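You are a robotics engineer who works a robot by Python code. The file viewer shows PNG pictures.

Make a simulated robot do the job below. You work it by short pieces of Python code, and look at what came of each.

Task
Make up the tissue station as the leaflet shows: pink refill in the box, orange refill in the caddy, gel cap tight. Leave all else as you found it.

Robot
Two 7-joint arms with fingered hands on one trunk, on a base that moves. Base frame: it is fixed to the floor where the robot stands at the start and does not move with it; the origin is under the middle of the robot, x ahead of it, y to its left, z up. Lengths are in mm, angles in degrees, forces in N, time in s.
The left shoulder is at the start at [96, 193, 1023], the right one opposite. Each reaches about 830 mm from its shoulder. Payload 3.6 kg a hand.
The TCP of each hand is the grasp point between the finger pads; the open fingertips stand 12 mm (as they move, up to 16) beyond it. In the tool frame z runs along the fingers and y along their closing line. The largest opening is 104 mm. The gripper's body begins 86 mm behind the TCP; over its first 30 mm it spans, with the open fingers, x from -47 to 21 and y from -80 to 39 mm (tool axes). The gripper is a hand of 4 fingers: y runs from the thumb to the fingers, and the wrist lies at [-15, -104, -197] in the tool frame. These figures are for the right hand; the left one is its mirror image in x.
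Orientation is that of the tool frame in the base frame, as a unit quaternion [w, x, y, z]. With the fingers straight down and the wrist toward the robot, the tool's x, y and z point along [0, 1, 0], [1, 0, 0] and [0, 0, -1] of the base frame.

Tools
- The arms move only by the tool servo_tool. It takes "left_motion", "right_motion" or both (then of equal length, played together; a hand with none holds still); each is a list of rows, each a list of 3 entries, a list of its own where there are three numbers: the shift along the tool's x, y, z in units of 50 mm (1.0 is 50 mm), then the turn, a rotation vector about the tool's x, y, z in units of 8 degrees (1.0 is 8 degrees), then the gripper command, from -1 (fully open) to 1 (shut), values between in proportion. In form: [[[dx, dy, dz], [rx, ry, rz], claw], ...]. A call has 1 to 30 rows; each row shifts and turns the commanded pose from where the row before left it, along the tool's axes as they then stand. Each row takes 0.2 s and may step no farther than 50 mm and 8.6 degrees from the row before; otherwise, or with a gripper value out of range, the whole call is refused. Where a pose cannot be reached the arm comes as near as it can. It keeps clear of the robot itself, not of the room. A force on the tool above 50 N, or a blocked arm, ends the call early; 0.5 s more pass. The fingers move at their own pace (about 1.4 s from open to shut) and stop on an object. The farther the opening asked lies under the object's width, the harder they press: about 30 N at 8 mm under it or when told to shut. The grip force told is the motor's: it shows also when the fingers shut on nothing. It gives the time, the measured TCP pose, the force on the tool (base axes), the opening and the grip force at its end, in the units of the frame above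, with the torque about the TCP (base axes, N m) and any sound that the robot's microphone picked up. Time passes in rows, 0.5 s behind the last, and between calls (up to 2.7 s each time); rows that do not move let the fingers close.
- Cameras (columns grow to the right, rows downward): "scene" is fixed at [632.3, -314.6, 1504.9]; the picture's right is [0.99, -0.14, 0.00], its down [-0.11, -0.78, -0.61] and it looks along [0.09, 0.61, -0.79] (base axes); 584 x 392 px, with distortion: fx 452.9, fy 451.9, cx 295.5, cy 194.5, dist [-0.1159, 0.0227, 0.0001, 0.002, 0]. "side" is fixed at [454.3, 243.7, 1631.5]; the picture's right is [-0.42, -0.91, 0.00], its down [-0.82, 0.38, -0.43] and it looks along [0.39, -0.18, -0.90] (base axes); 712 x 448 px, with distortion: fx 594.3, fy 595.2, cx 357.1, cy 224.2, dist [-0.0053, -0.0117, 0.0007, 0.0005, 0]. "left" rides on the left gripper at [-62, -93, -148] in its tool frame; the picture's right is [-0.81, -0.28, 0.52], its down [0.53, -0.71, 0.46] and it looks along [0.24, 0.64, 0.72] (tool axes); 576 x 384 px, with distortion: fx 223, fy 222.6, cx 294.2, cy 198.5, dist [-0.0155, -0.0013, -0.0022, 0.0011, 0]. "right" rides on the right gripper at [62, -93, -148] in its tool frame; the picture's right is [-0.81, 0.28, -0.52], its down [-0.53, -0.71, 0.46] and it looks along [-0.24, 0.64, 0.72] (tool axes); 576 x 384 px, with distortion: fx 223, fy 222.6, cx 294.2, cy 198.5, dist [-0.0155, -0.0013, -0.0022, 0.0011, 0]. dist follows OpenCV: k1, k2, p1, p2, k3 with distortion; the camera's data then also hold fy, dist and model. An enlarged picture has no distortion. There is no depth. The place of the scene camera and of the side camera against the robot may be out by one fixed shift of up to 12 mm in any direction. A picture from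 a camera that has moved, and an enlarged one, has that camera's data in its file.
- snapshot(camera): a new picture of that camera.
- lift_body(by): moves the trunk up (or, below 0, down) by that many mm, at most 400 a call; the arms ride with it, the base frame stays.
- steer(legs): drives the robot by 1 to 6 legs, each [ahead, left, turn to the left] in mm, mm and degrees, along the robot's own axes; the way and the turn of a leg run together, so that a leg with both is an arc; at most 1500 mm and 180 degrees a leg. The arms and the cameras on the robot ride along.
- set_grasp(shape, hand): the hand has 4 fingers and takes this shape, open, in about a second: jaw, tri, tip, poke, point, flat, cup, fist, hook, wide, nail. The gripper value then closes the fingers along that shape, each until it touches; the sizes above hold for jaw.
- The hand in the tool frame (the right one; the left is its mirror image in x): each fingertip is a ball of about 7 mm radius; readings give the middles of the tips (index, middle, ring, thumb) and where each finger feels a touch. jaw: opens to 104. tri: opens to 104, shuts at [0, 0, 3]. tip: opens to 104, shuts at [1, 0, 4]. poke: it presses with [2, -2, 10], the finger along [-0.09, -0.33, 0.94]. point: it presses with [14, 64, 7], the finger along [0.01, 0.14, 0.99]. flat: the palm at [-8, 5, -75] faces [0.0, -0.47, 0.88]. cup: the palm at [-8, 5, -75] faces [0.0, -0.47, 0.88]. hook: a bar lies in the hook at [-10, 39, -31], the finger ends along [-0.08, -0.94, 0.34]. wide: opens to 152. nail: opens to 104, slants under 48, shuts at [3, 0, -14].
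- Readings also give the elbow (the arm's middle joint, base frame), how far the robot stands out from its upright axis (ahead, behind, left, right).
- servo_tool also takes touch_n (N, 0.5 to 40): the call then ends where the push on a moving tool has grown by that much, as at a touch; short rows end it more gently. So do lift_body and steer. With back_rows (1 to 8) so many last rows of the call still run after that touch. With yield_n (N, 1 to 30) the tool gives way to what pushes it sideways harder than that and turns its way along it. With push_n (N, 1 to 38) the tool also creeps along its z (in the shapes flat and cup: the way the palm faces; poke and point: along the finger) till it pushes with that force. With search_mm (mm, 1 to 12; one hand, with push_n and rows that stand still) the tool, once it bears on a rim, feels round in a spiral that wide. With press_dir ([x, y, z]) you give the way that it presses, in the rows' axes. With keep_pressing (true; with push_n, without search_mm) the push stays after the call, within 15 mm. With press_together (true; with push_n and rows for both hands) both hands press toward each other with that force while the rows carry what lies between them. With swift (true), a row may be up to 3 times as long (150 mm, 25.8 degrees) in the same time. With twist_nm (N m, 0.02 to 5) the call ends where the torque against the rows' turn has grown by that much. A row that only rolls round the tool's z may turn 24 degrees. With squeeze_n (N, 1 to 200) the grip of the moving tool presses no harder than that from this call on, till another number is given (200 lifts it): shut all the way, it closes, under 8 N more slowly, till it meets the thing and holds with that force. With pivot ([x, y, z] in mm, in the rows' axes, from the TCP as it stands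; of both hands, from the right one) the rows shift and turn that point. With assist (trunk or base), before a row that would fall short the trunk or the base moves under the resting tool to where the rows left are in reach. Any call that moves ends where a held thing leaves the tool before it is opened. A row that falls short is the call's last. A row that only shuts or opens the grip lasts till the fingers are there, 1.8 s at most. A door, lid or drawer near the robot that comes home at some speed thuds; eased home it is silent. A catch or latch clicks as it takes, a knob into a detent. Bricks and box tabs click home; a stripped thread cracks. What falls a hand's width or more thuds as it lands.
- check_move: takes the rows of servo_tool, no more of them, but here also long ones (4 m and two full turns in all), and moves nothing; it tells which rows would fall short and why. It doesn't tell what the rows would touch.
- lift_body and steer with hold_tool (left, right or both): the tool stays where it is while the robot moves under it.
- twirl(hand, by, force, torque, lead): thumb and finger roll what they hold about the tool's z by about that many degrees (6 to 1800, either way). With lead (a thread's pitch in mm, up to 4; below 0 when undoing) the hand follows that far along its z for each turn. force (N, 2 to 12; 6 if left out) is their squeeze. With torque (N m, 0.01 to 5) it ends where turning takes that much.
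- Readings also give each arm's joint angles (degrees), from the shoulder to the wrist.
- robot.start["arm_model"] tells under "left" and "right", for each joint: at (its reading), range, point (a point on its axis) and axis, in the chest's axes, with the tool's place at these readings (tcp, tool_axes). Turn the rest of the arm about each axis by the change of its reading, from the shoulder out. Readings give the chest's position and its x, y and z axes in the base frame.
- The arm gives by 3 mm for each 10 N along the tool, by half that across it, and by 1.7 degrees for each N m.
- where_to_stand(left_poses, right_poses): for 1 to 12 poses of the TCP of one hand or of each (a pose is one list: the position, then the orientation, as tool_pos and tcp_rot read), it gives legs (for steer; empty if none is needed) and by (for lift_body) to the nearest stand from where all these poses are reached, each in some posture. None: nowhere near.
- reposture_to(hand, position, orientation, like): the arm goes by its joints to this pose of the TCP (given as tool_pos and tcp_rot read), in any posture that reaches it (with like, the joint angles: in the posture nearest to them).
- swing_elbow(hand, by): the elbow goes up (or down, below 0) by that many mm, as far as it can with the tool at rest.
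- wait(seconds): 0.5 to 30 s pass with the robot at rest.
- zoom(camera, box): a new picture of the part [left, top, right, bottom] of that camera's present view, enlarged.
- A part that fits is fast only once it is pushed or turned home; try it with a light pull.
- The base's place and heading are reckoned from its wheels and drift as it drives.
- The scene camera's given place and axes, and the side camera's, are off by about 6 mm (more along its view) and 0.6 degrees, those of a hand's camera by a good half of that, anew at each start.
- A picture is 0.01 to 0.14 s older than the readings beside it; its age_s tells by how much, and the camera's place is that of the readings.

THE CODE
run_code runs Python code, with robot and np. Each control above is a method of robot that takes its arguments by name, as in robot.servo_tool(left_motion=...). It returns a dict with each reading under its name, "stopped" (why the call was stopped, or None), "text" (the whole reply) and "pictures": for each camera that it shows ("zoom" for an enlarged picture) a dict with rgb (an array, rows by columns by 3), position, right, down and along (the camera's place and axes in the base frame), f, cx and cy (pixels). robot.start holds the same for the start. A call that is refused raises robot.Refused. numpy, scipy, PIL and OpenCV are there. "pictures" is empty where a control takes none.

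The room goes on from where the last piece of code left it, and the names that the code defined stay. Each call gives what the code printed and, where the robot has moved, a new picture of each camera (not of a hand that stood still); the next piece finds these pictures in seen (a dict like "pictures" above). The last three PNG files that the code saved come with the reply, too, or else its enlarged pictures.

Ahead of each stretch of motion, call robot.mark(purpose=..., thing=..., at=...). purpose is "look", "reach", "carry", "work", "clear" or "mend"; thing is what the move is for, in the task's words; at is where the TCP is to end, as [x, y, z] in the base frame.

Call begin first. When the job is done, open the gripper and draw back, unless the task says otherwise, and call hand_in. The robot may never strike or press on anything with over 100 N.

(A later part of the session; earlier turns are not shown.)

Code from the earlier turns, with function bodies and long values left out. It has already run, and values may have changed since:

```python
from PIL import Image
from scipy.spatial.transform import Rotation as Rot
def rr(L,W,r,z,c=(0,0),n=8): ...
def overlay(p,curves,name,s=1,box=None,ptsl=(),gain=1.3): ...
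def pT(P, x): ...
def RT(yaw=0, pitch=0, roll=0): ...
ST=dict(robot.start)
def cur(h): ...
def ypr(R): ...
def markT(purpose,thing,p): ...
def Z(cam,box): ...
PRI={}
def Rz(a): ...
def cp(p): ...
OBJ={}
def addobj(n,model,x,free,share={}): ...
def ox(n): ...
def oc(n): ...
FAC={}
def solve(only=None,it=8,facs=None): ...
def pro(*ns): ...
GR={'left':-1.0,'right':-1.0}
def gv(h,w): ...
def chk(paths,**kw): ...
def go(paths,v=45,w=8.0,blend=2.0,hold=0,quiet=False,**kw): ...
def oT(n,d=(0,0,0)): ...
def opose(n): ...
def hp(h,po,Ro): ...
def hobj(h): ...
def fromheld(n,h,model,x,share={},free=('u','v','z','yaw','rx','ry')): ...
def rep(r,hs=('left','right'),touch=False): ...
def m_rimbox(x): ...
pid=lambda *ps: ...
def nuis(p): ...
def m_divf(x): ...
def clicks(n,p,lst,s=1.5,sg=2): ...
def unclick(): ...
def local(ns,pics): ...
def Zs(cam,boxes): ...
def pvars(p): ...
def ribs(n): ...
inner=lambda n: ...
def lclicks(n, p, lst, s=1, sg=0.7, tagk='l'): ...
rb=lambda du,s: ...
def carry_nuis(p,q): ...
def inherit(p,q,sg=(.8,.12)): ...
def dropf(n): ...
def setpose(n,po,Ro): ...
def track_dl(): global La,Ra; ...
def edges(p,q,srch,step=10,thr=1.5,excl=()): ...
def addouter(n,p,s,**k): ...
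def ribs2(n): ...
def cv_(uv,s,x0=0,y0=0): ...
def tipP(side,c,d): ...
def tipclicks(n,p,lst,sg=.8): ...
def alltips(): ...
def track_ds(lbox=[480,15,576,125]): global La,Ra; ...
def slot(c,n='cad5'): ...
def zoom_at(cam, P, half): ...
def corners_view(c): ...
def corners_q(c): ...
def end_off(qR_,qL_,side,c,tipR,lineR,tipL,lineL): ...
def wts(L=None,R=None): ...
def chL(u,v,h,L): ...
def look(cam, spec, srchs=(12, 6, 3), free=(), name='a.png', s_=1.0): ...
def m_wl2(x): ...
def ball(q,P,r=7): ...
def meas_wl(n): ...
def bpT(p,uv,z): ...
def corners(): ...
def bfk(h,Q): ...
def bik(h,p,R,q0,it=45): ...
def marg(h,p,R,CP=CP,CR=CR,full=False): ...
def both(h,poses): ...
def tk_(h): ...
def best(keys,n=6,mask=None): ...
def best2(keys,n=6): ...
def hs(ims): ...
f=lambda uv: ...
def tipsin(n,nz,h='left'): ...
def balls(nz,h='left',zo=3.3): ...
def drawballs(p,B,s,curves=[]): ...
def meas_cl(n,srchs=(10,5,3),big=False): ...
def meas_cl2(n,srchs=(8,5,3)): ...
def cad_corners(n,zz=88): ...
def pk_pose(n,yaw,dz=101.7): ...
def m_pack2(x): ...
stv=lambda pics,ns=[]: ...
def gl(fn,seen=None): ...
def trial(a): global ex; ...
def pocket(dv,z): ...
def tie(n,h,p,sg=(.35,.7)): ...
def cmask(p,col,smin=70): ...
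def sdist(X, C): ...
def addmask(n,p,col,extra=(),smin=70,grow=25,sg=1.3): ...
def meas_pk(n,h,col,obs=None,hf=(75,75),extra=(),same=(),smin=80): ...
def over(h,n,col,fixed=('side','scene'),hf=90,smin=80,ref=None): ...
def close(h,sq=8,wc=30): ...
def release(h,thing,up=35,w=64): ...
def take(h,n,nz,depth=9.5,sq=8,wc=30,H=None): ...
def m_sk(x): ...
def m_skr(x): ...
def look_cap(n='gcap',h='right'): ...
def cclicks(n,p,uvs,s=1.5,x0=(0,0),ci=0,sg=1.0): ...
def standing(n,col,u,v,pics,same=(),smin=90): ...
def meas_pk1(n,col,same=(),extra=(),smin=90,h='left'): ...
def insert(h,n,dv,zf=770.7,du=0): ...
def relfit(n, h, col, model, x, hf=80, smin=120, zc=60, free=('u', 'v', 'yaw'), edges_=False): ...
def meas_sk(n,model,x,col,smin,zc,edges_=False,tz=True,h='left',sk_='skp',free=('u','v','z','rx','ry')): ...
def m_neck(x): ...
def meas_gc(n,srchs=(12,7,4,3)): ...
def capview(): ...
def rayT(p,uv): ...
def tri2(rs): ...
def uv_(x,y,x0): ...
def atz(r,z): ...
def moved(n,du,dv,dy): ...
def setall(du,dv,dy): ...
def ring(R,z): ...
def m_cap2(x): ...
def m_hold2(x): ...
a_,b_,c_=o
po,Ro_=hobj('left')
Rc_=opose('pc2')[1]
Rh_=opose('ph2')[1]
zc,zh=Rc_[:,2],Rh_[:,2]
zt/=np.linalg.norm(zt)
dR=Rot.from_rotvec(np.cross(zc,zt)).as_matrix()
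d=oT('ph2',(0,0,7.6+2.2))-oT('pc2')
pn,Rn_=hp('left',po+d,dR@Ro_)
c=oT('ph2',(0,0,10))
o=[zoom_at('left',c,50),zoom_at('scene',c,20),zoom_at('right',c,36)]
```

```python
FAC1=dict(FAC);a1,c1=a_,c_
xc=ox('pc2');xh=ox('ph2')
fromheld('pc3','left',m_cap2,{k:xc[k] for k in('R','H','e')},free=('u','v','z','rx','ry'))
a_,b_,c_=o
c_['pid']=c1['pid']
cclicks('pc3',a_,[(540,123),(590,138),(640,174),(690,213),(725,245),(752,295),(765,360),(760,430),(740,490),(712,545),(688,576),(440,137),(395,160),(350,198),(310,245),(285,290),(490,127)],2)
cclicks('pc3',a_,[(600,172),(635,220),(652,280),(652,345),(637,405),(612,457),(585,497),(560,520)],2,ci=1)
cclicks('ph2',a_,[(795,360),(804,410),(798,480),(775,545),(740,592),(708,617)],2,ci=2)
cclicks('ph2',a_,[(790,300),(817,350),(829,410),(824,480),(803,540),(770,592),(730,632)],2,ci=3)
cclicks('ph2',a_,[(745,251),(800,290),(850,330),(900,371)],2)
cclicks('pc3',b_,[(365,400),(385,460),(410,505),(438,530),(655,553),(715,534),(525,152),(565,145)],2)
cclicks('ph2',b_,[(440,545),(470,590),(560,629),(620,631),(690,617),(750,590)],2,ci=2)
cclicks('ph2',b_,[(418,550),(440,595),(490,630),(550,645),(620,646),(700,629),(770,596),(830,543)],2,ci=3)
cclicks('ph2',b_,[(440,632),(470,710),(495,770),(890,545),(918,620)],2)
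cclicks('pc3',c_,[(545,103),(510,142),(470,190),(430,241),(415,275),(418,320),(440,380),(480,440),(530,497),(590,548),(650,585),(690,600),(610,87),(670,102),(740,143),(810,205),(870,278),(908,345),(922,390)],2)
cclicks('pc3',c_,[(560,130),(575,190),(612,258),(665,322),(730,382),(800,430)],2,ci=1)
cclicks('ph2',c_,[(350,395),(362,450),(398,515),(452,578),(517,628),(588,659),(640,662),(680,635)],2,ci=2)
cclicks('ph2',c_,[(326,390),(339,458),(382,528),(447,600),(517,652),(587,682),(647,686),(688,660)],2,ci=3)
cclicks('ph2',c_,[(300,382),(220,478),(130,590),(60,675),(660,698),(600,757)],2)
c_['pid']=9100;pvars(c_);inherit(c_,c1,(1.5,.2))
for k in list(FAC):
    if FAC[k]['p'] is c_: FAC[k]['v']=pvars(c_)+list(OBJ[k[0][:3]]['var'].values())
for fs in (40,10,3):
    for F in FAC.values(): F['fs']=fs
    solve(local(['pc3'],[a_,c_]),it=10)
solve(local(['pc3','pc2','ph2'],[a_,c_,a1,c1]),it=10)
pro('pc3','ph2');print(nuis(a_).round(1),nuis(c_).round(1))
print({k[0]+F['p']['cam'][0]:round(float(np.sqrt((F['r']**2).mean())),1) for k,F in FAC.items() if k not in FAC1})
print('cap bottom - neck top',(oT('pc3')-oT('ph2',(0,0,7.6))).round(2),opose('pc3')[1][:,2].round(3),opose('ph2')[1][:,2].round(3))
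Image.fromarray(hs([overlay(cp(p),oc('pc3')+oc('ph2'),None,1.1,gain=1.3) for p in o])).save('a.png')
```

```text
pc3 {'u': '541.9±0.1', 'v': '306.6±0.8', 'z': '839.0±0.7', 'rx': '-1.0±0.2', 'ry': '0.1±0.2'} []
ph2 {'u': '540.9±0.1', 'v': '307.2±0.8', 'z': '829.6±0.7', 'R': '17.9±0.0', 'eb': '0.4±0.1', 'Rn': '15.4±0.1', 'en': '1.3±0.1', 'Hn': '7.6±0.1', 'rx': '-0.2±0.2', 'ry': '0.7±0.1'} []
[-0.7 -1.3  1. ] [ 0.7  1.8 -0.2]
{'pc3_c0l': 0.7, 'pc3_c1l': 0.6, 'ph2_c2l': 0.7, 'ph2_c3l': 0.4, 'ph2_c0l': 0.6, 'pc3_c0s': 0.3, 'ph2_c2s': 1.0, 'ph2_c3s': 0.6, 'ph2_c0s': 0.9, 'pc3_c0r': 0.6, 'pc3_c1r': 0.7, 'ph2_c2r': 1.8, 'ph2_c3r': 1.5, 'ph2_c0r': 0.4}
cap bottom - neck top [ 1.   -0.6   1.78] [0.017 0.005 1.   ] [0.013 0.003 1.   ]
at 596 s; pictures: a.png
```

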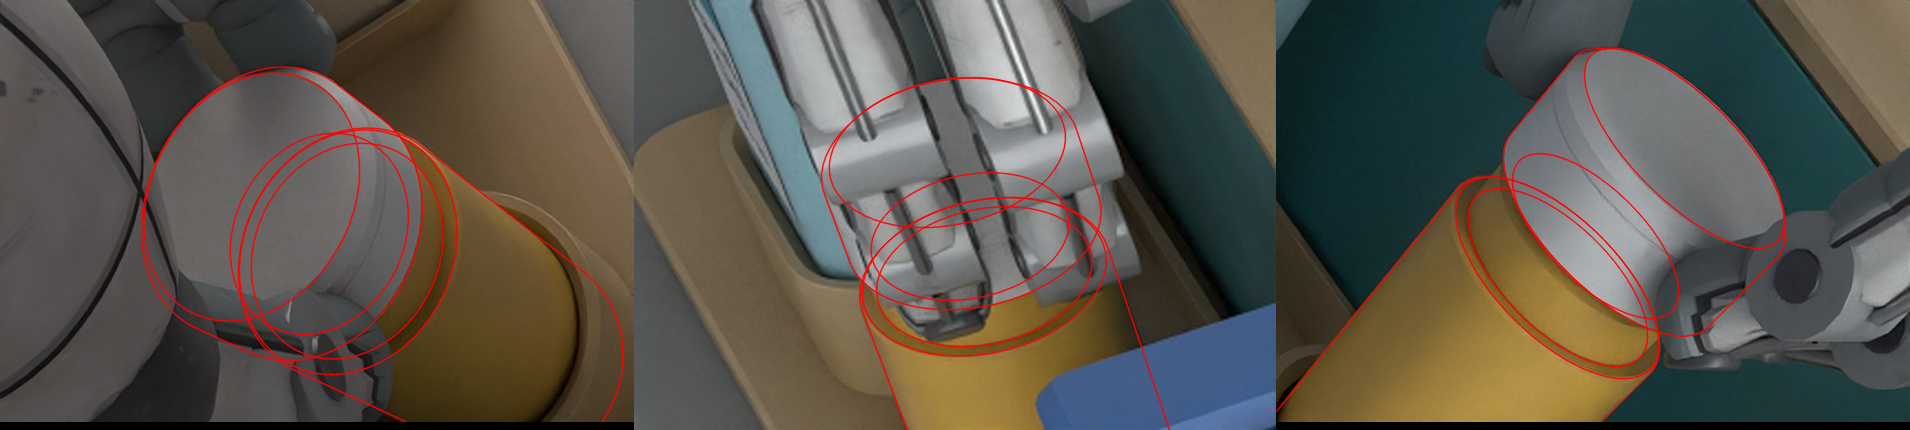

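```python
p_,R_=cur('left');pH=p_.copy()
markT('work','toothpick holder cap',p_+[-1,.6,-9.4])
r=go({'left':[(p_+[-1,.6,-1.2],R_,None,2),(p_+[-1.1,.6,-12.5],R_,None,2)]},v=2,blend=1,touch_n=9,squeeze_n=14)
print((cur('left')[0]-pH).round(1),ST['left_touch'])
o=[zoom_at('left',c,50),zoom_at('scene',c,20),zoom_at('right',c,36)]
Image.fromarray(hs([overlay(cp(p),[],None,1.1,gain=1.3) for p in o])).save('a.png')
```

```text
t 597.4 stopped: None
  left [540.4 306.4 843.3] ypr [-88.    1.6   0.9] F [0.6 0.9 4.6] M [ 0.08 -0.02  0.01] w 28.3 g 13.8 q [108, 44, -90, 126, 49, -59, 45]
[ -1.8  -0.1 -10.7] [[-6.8, 15.7, 3.8], [6.8, 15.4, 4.1], None, [-0.8, -19.2, 2.8]]
at 597 s; pictures: scene, left, side, a.png
```

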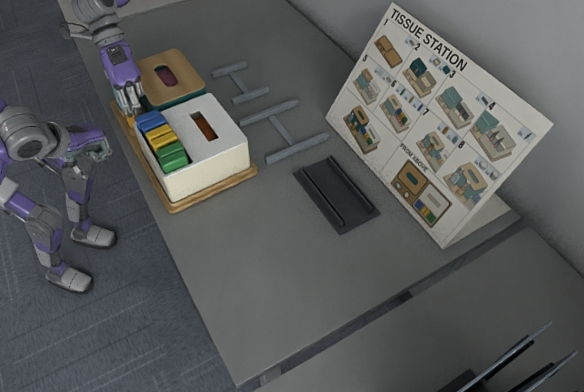

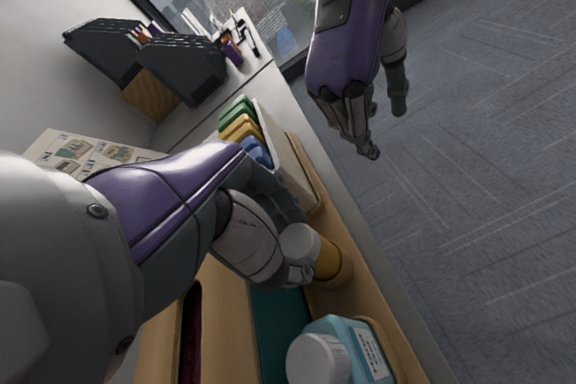

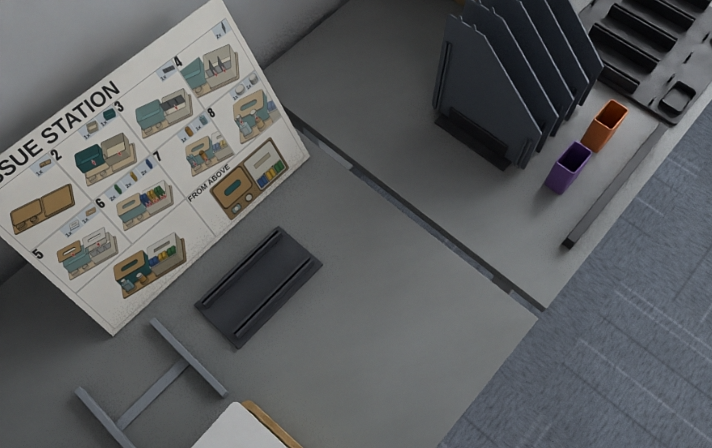

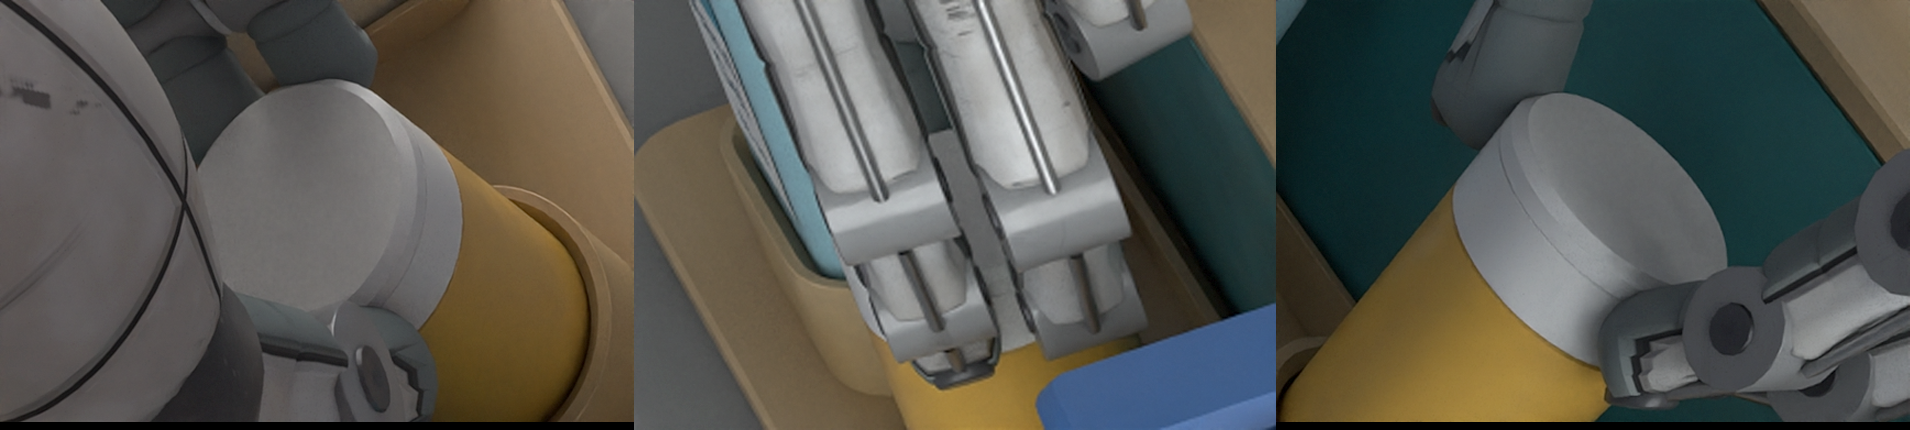

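```python
p_,R_=cur('left')
markT('work','toothpick holder cap',p_+[0,0,-1])
GR['left']=gv('left',18)
r=go({'left':[(p_+[0,0,-7],R_,None,1.5)]},v=2,blend=1,touch_n=12,squeeze_n=24)
print((cur('left')[0]-pH).round(1),ST['left_touch'],ST['left_fingertips'])
o=[zoom_at('left',c,50),zoom_at('scene',c,20),zoom_at('right',c,36)]
Image.fromarray(hs([overlay(cp(p),[],None,1.1,gain=1.3) for p in o])).save('a.png')
```

```text
t 599.6 stopped: stopped in row 6 (left hand): the force on the tool changed by as much as was asked; the commanded pose now li
  left [540.7 306.5 843.4] ypr [-88.1   1.4   0.9] F [1.2 1.  3.1] M [0.03 0.02 0.04] w 25.2 g 23.4 q [108, 44, -90, 126, 49, -59, 45]
  > heard: snap
[ -1.5   0.  -10.6] [[-8.1, 15.0, 2.7], [6.5, 15.3, 4.3], None, [-0.2, -18.4, 2.7]] [[-10.1, 19.3, 3.0], [8.6, 20.3, 4.3], [25.0, -3.7, -66.6], [-0.6, -23.3, 3.2]]
at 600 s; pictures: scene, left, side, a.png
```

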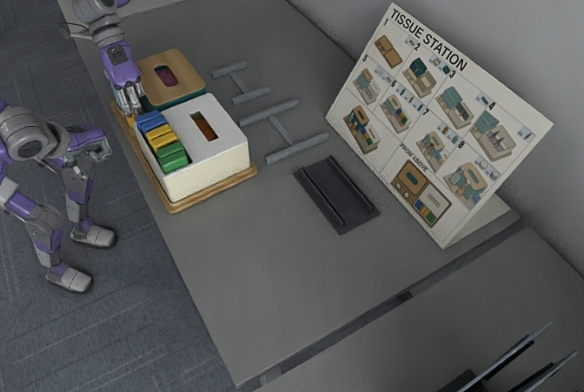

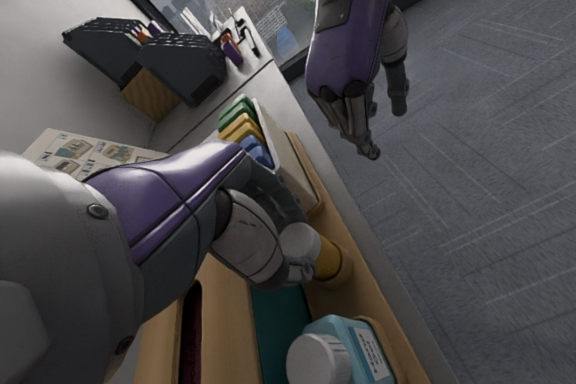

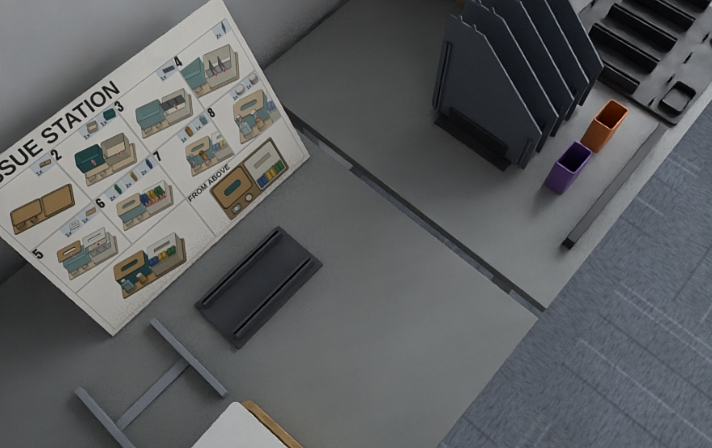

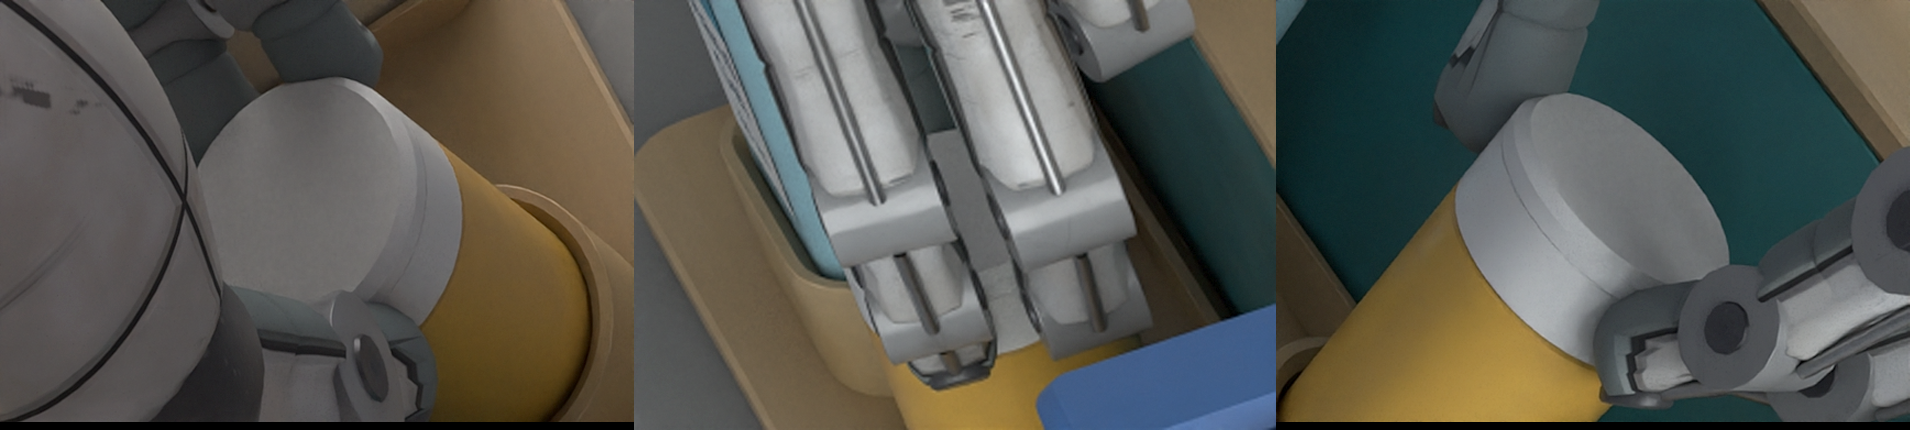

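```python
ims=[]
for b in ([40,200,150,290],[200,55,310,150],[195,135,305,225]):
    p=Z('side',b);ims.append(p['rgb'])
for i,im in enumerate(ims): Image.fromarray(im).resize((im.shape[1]*2,im.shape[0]*2),Image.LANCZOS).save('abc'[i]+'.png')
```

```text
at 600 s; pictures: a.png, b.png, c.png
```

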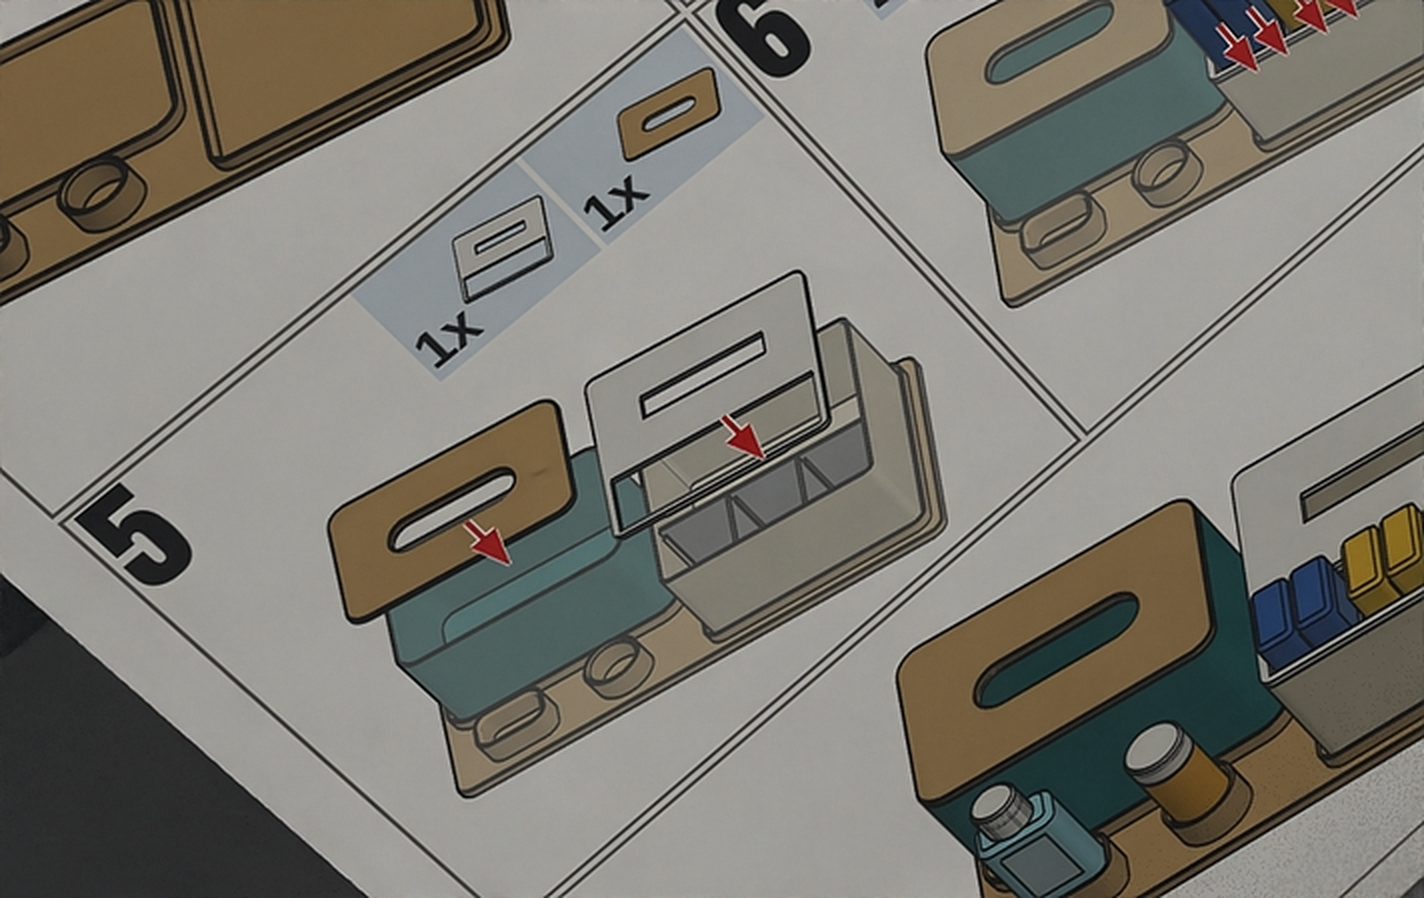

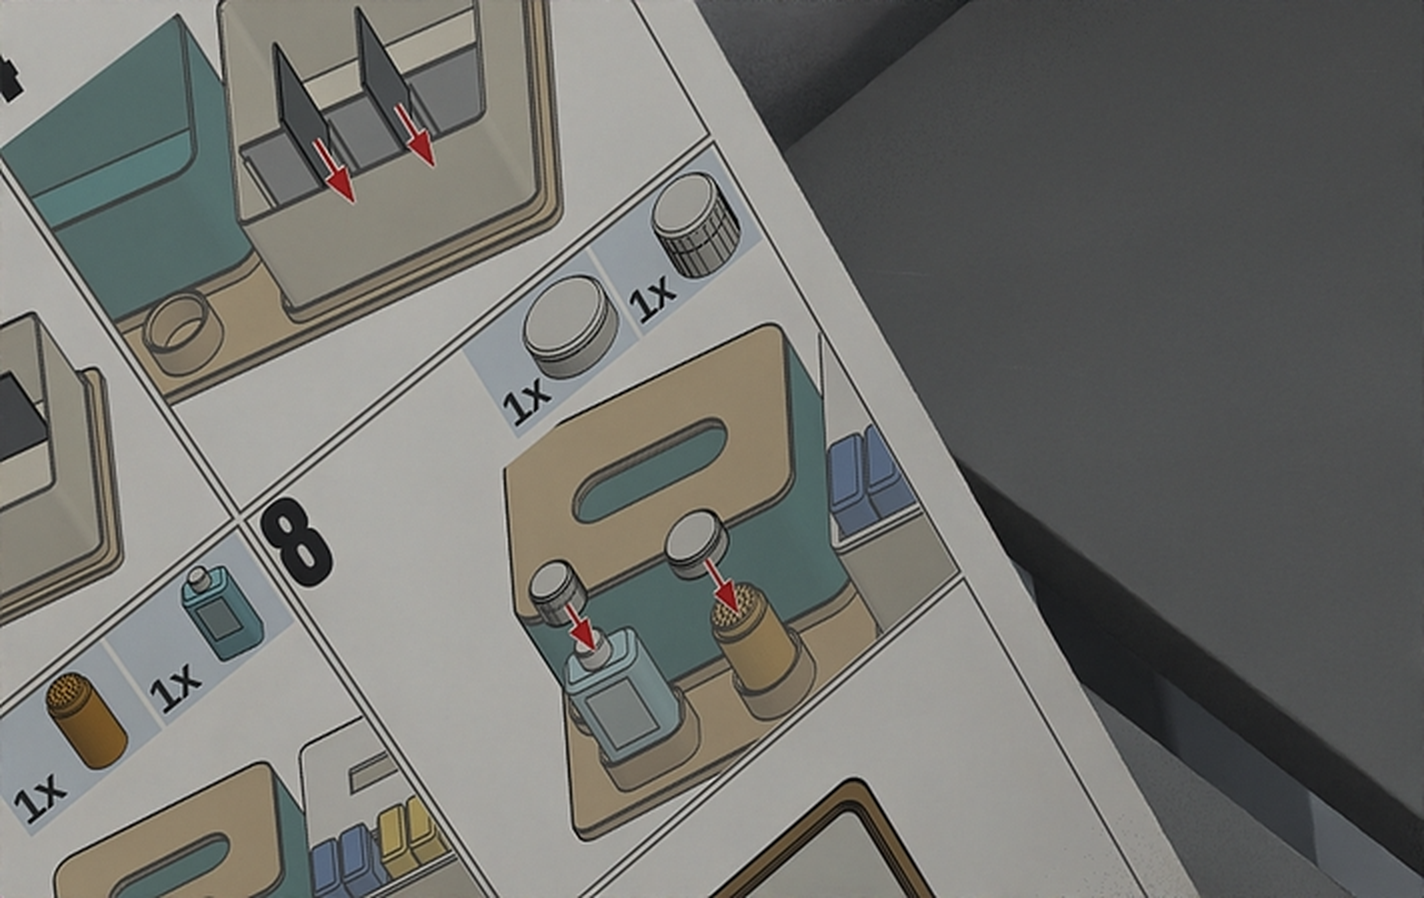

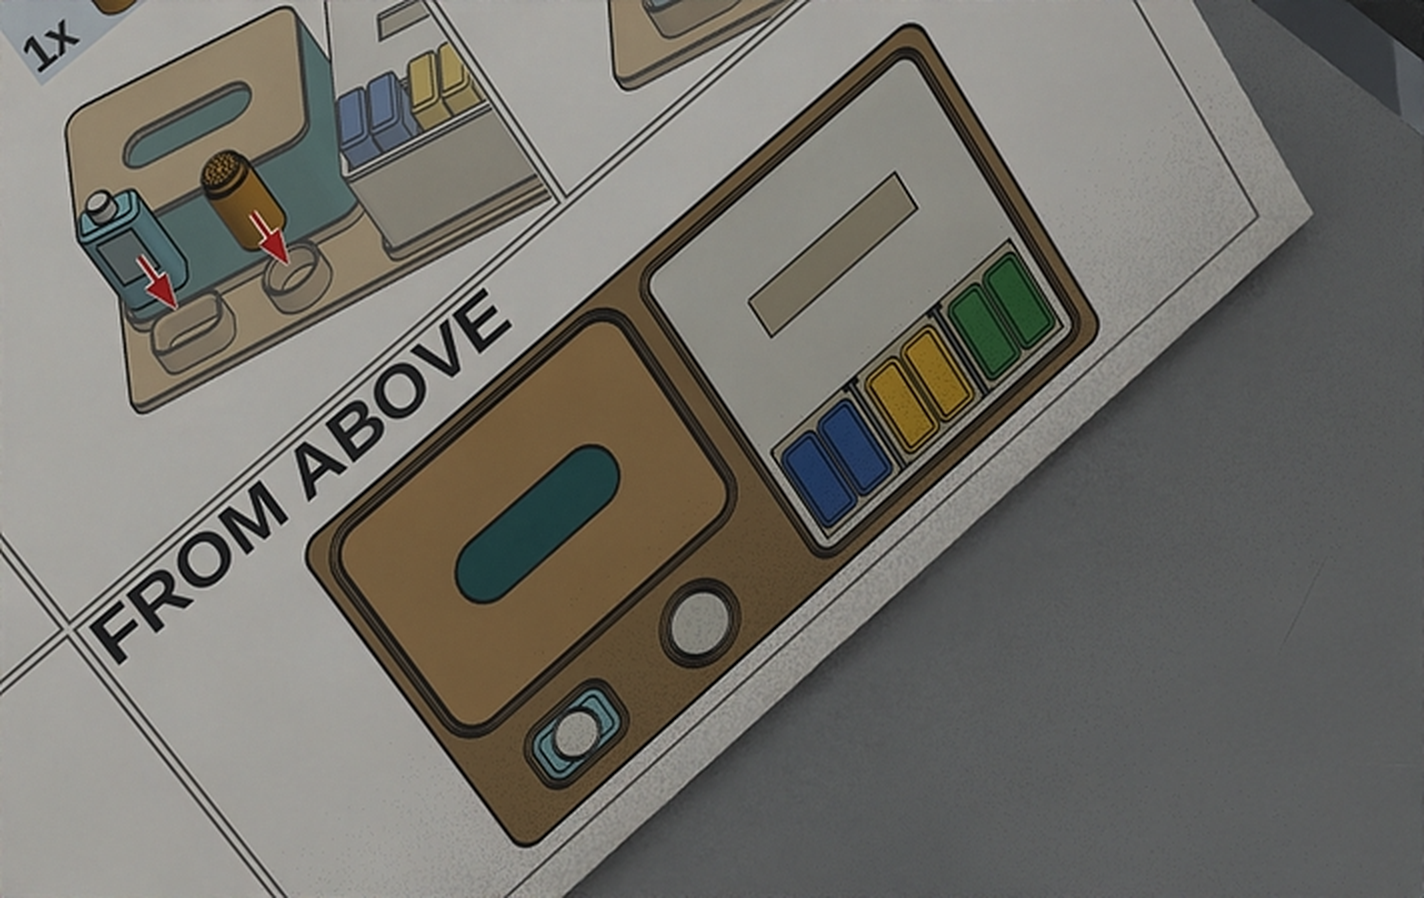

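```python
ps=[zoom_at('right',oT('wll',(-65,-75,-3)),14),zoom_at('right',oT('wll',(-65,70,-3)),14),zoom_at('scene',oT('wll',(55,-89,-3)),9),zoom_at('scene',oT('wll',(-55,-89,-3)),9),zoom_at('left',oT('wll',(-65,50,-3)),30),zoom_at('scene',oT('cll',(90,-90,-3)),9)]
ims=[overlay(cp(p),[],None,1.1,gain=1.5) for p in ps]
Image.fromarray(np.vstack([hs(ims[:3])[:420,:1890],hs(ims[3:])[:420,:1890]])).save('a.png')
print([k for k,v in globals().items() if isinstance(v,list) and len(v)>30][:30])
```

```text
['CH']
at 600 s; pictures: a.png
```

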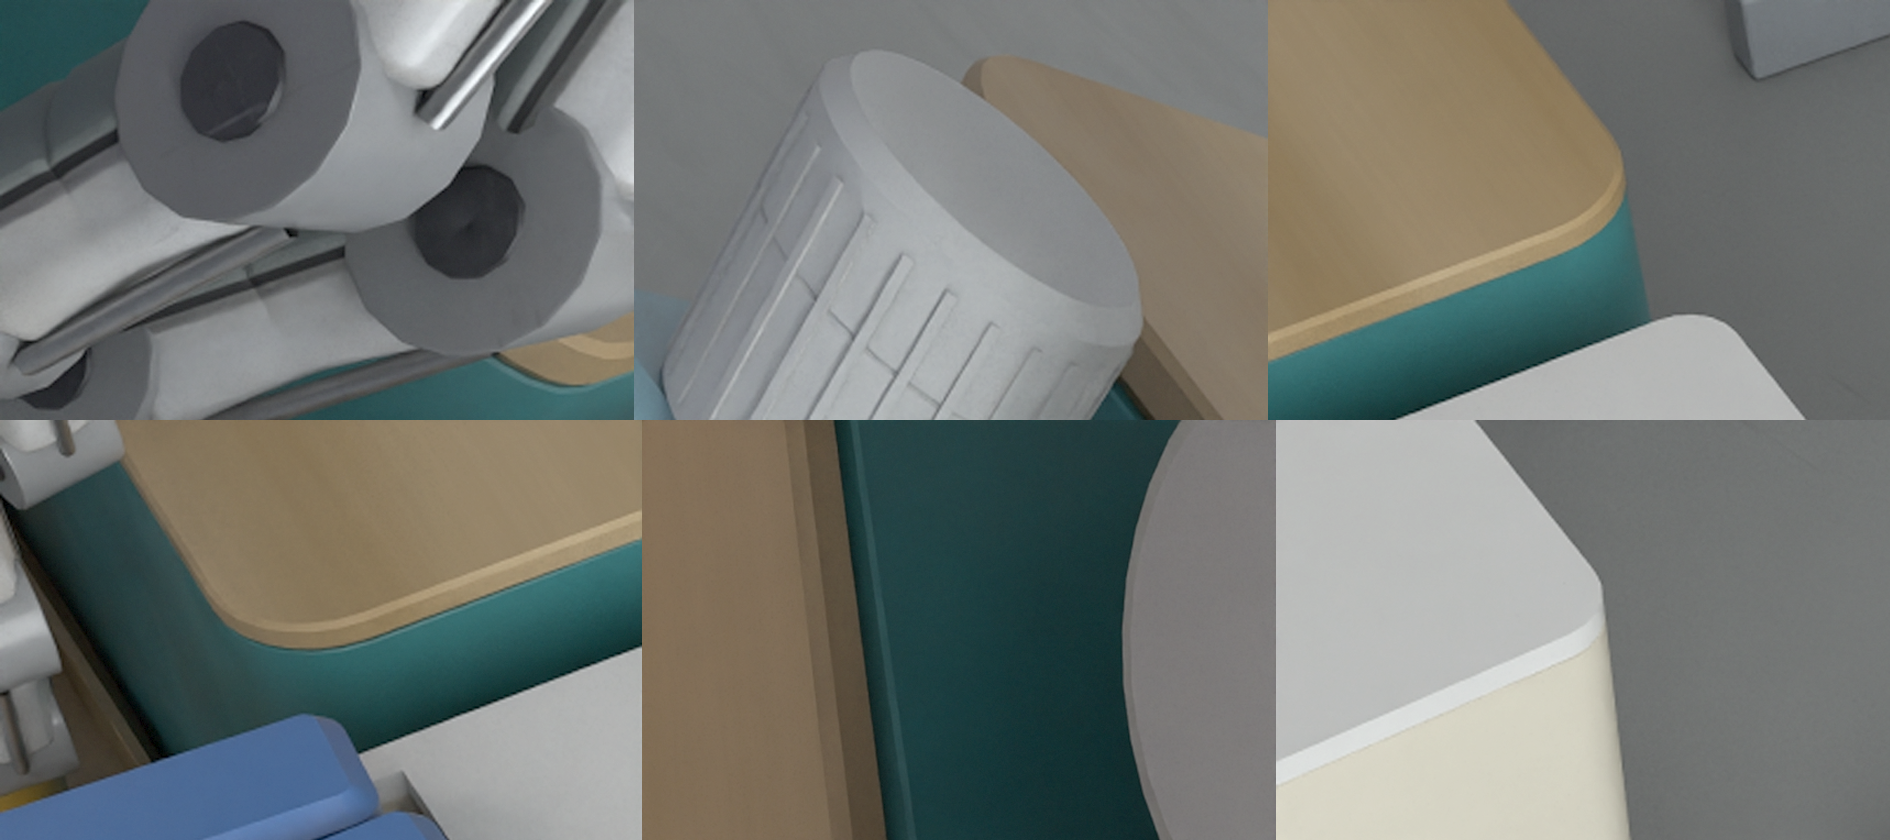

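```python
p_,R_=cur('left');cw=oT('wll')
pathL=[(p_+[0,0,42],R_,50,20),(np.array([600,330,897.]),RT(-62),58),(np.array([cw[0],cw[1]+1,890.]),RT(-35),60),(np.array([cw[0],cw[1]+1,876.5]),RT(-35),60,10)]
rc=chk({'left':pathL+[(np.array([cw[0],cw[1]+1,910.]),RT(-35),60),(np.array([600,520,950.]),RT(-45),60)]})
```

```text
17 rows; left hand would fall short: row 15, 16, 17 (row 15: joint 4 at its end (1 is at the shoulder); short by 45.0 mm and 2.0 degrees; the last pose is in reach with the trunk moved by 150.0 mm; with assist the robot looks for a place from which the rows are in reach)
left fingertips at the last pose, as now bent (base frame): [[372.0, 703.0, 945.0], [380.0, 720.0, 944.0], [364.0, 744.0, 1014.0], [337.0, 728.0, 945.0]]
at 600 s; pictures: scene, side
```

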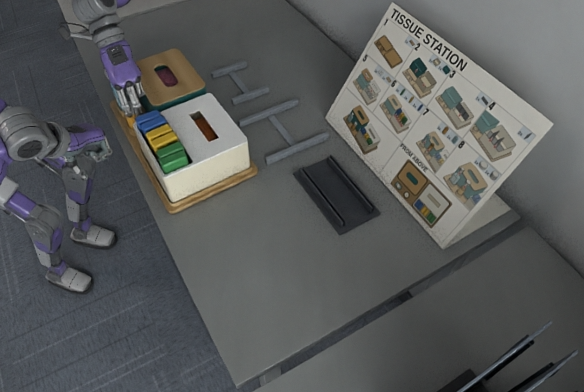

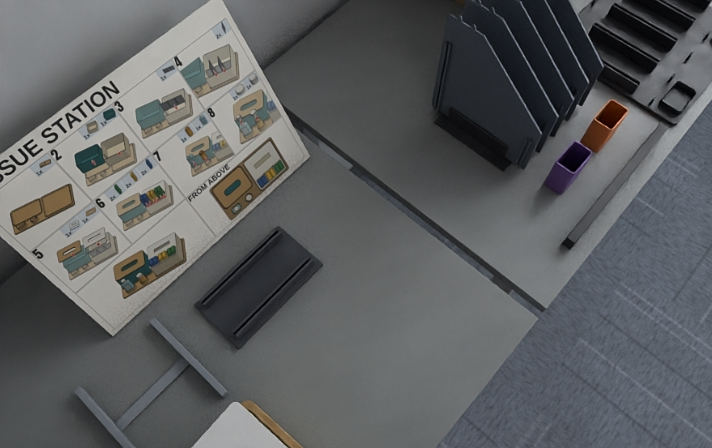

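```python
release('left','toothpick holder cap',42,50)
markT('reach','wooden lid of the box',pathL[-1][0])
r=go({'left':pathL},v=35,hold=1)
p0_,R0_=cur('left');print([(p0_+R0_@np.array(t)).round(1) for t in ST['left_fingertips']],ST['left_touch'])
c=oT('wll')
o=[zoom_at('left',c,110),zoom_at('scene',c,35),zoom_at('right',oT('ph2'),50)]
Image.fromarray(hs([overlay(cp(p),[],None,1.1,gain=1.3) for p in o])).save('a.png')
```

```text
t 604.4 stopped: None
  left [644.  355.1 874.5] ypr [-35.4  -0.    0.2] F [-0.9  0.5  0.4] M [-0.02 -0.    0.02] w 59.8 g 0.0 q [111, 48, -86, 127, 45, -89, 87]
[array([668.5, 327. , 871.4]), array([678.8, 341.2, 870.7]), array([652.8, 379.7, 931.2]), array([613.2, 377.8, 871. ])] [None, [12.8, 37.2, 12.8], None, None]
at 604 s; pictures: scene, left, side, a.png
```

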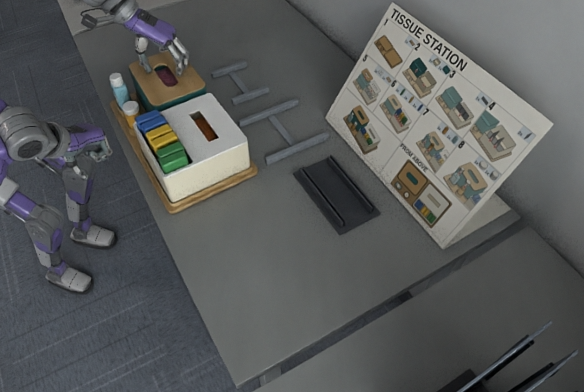

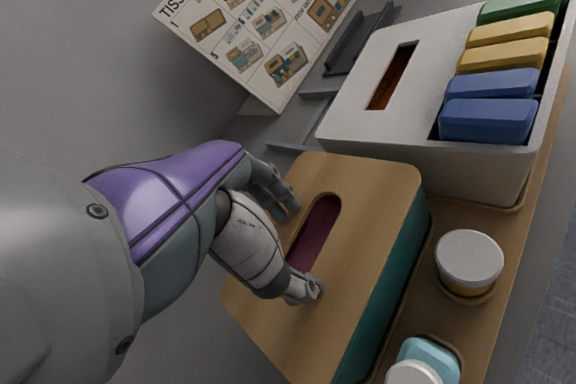

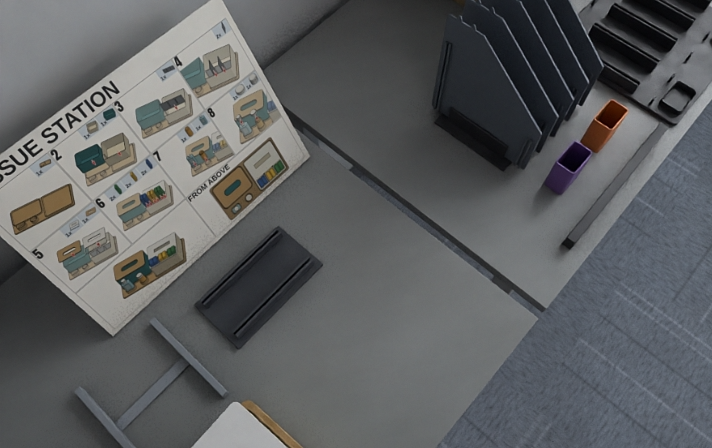

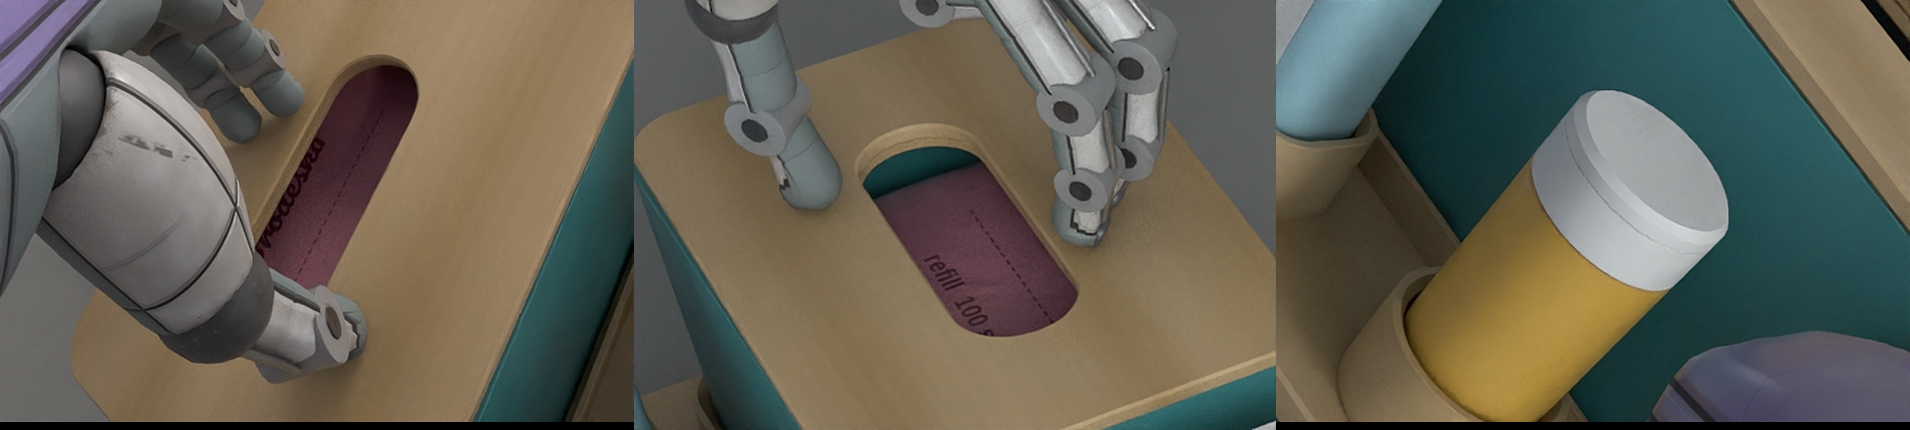

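```python
markT('work','wooden lid of the box',cur('left')[0]-[0,0,2])
r=robot.servo_tool(left_motion=[[[0,0,0],[0,0,0],GR['left']]]*9,push_n=32)
rep(r,['left'],touch=True)
print(r['text'][-500:])
```

```text
t 606.7 stopped: None
  left [644.1 353.7 875. ] ypr [-35.4   0.2  -0.3] F [-0.7  3.4 31.9] M [ 0.28  0.43 -0.04] w 61.6 g 0.0 q [110, 48, -86, 126, 44, -88, 86]
  > left_touch: [[-13.0, 38.5, 12.1], [12.6, 36.1, 11.8], -, [-3.6, -43.1, 11.8]]
.4, 29.5, 4.5], [-9.0, -4.0, -47.1], [-25.4, -7.3, -54.8], [0.0, -30.2, 3.7]]
right_joint angles: [75.6, 56.6, -54.6, 116.2, 85.4, -62.9, -31.0]
right_elbow: [11.1, 144.2, 986.1]
left joints allow a turn about the tool's z of: [240.0, -90.0]
trunk travel left (down, up): [-347.0, 189.0]
robot x, y, heading: [-49.5, 635.3, -20.4]
stands out: [567.0, 276.0, 469.0, 516.0]
chest position: [8.6, 614.4, 1123.9]
chest axes: [[0.7982, -0.293, -0.5264], [0.3448, 0.9387, 0.0002], [0.494, -0.1817, 0.8502]]
at 607 s; pictures: scene, side
```

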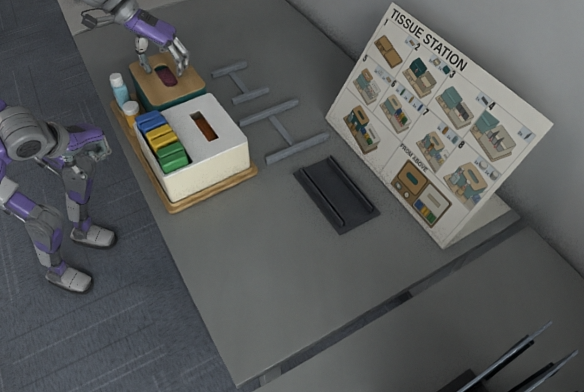

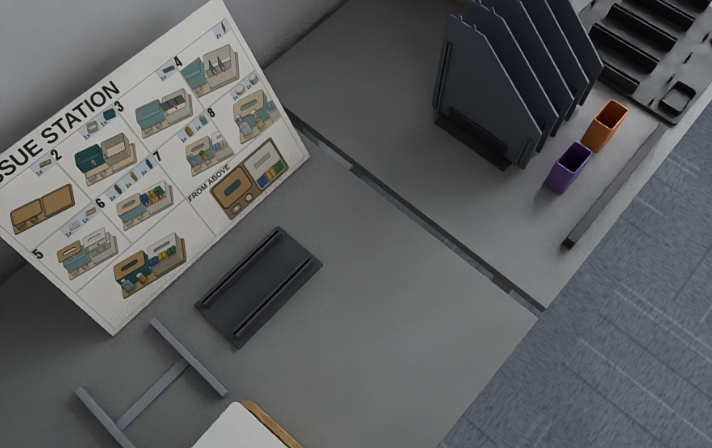

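```python
p_,R_=cur('left');pr_,Rr_=cur('right')
paths={'left':[(p_+[0,0,45],R_,62,20),(np.array([700,480,925.]),RT(-55),90),(np.array([715,600,905.]),RT(-75),104)],
       'right':[(pr_+[-5,-5,3],Rr_,55),(pr_+[-25,-20,15],Rr_,85),(pr_+[-50,-35,25],Rr_,104)]}
rc=chk(paths)
if 'every row is in reach' in rc['text']:
    markT('clear','tissue station',paths['left'][-1][0])
    r=go(paths,v=40,hold=1)
    pS=zoom_at('scene',(615,255,810),105)
    al=sum([oc(n) for n in ('tray','cll','wll')],[])
    Image.fromarray(overlay(cp(pS),[],None,2.4,gain=1.3)).save('a.png')
    Image.fromarray(overlay(cp(zoom_at('right',(560,300,820),110)),[],None,2.4,gain=1.4)).save('b.png')
    Image.fromarray(overlay(cp(zoom_at('left',(600,330,820),120)),[],None,2.4,gain=1.4)).save('c.png')
```

```text
11 rows; every row is in reach
left fingertips at the last pose, as now bent (base frame): [[447.0, 803.0, 885.0], [460.0, 814.0, 885.0], [446.0, 858.0, 945.0], [408.0, 868.0, 886.0]]
right fingertips at the last pose, as now bent (base frame): [[297.0, 340.0, 826.0], [287.0, 306.0, 877.0], [299.0, 295.0, 885.0], [266.0, 290.0, 827.0]]
t 609.4 stopped: None
  left [713.7 600.5 889.6] ypr [-74.6  -0.    0.3] F [ 0.4  0.6 -0.5] M [ 0.03 -0.03 -0.02] w 100.9 g 0.1 q [110, 106, -87, 128, 95, -45, -13]
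  right [370.1 180.6 830.6] ypr [34.9  0.3  0.8] F [ 0.1 -0.  -0.5] M [ 0.02  0.01 -0.01] w 95.4 g 0.0 q [73, 67, -50, 118, 96, -63, -40]
at 613 s; pictures: scene, right, left, side, a.png, b.png, c.png
```

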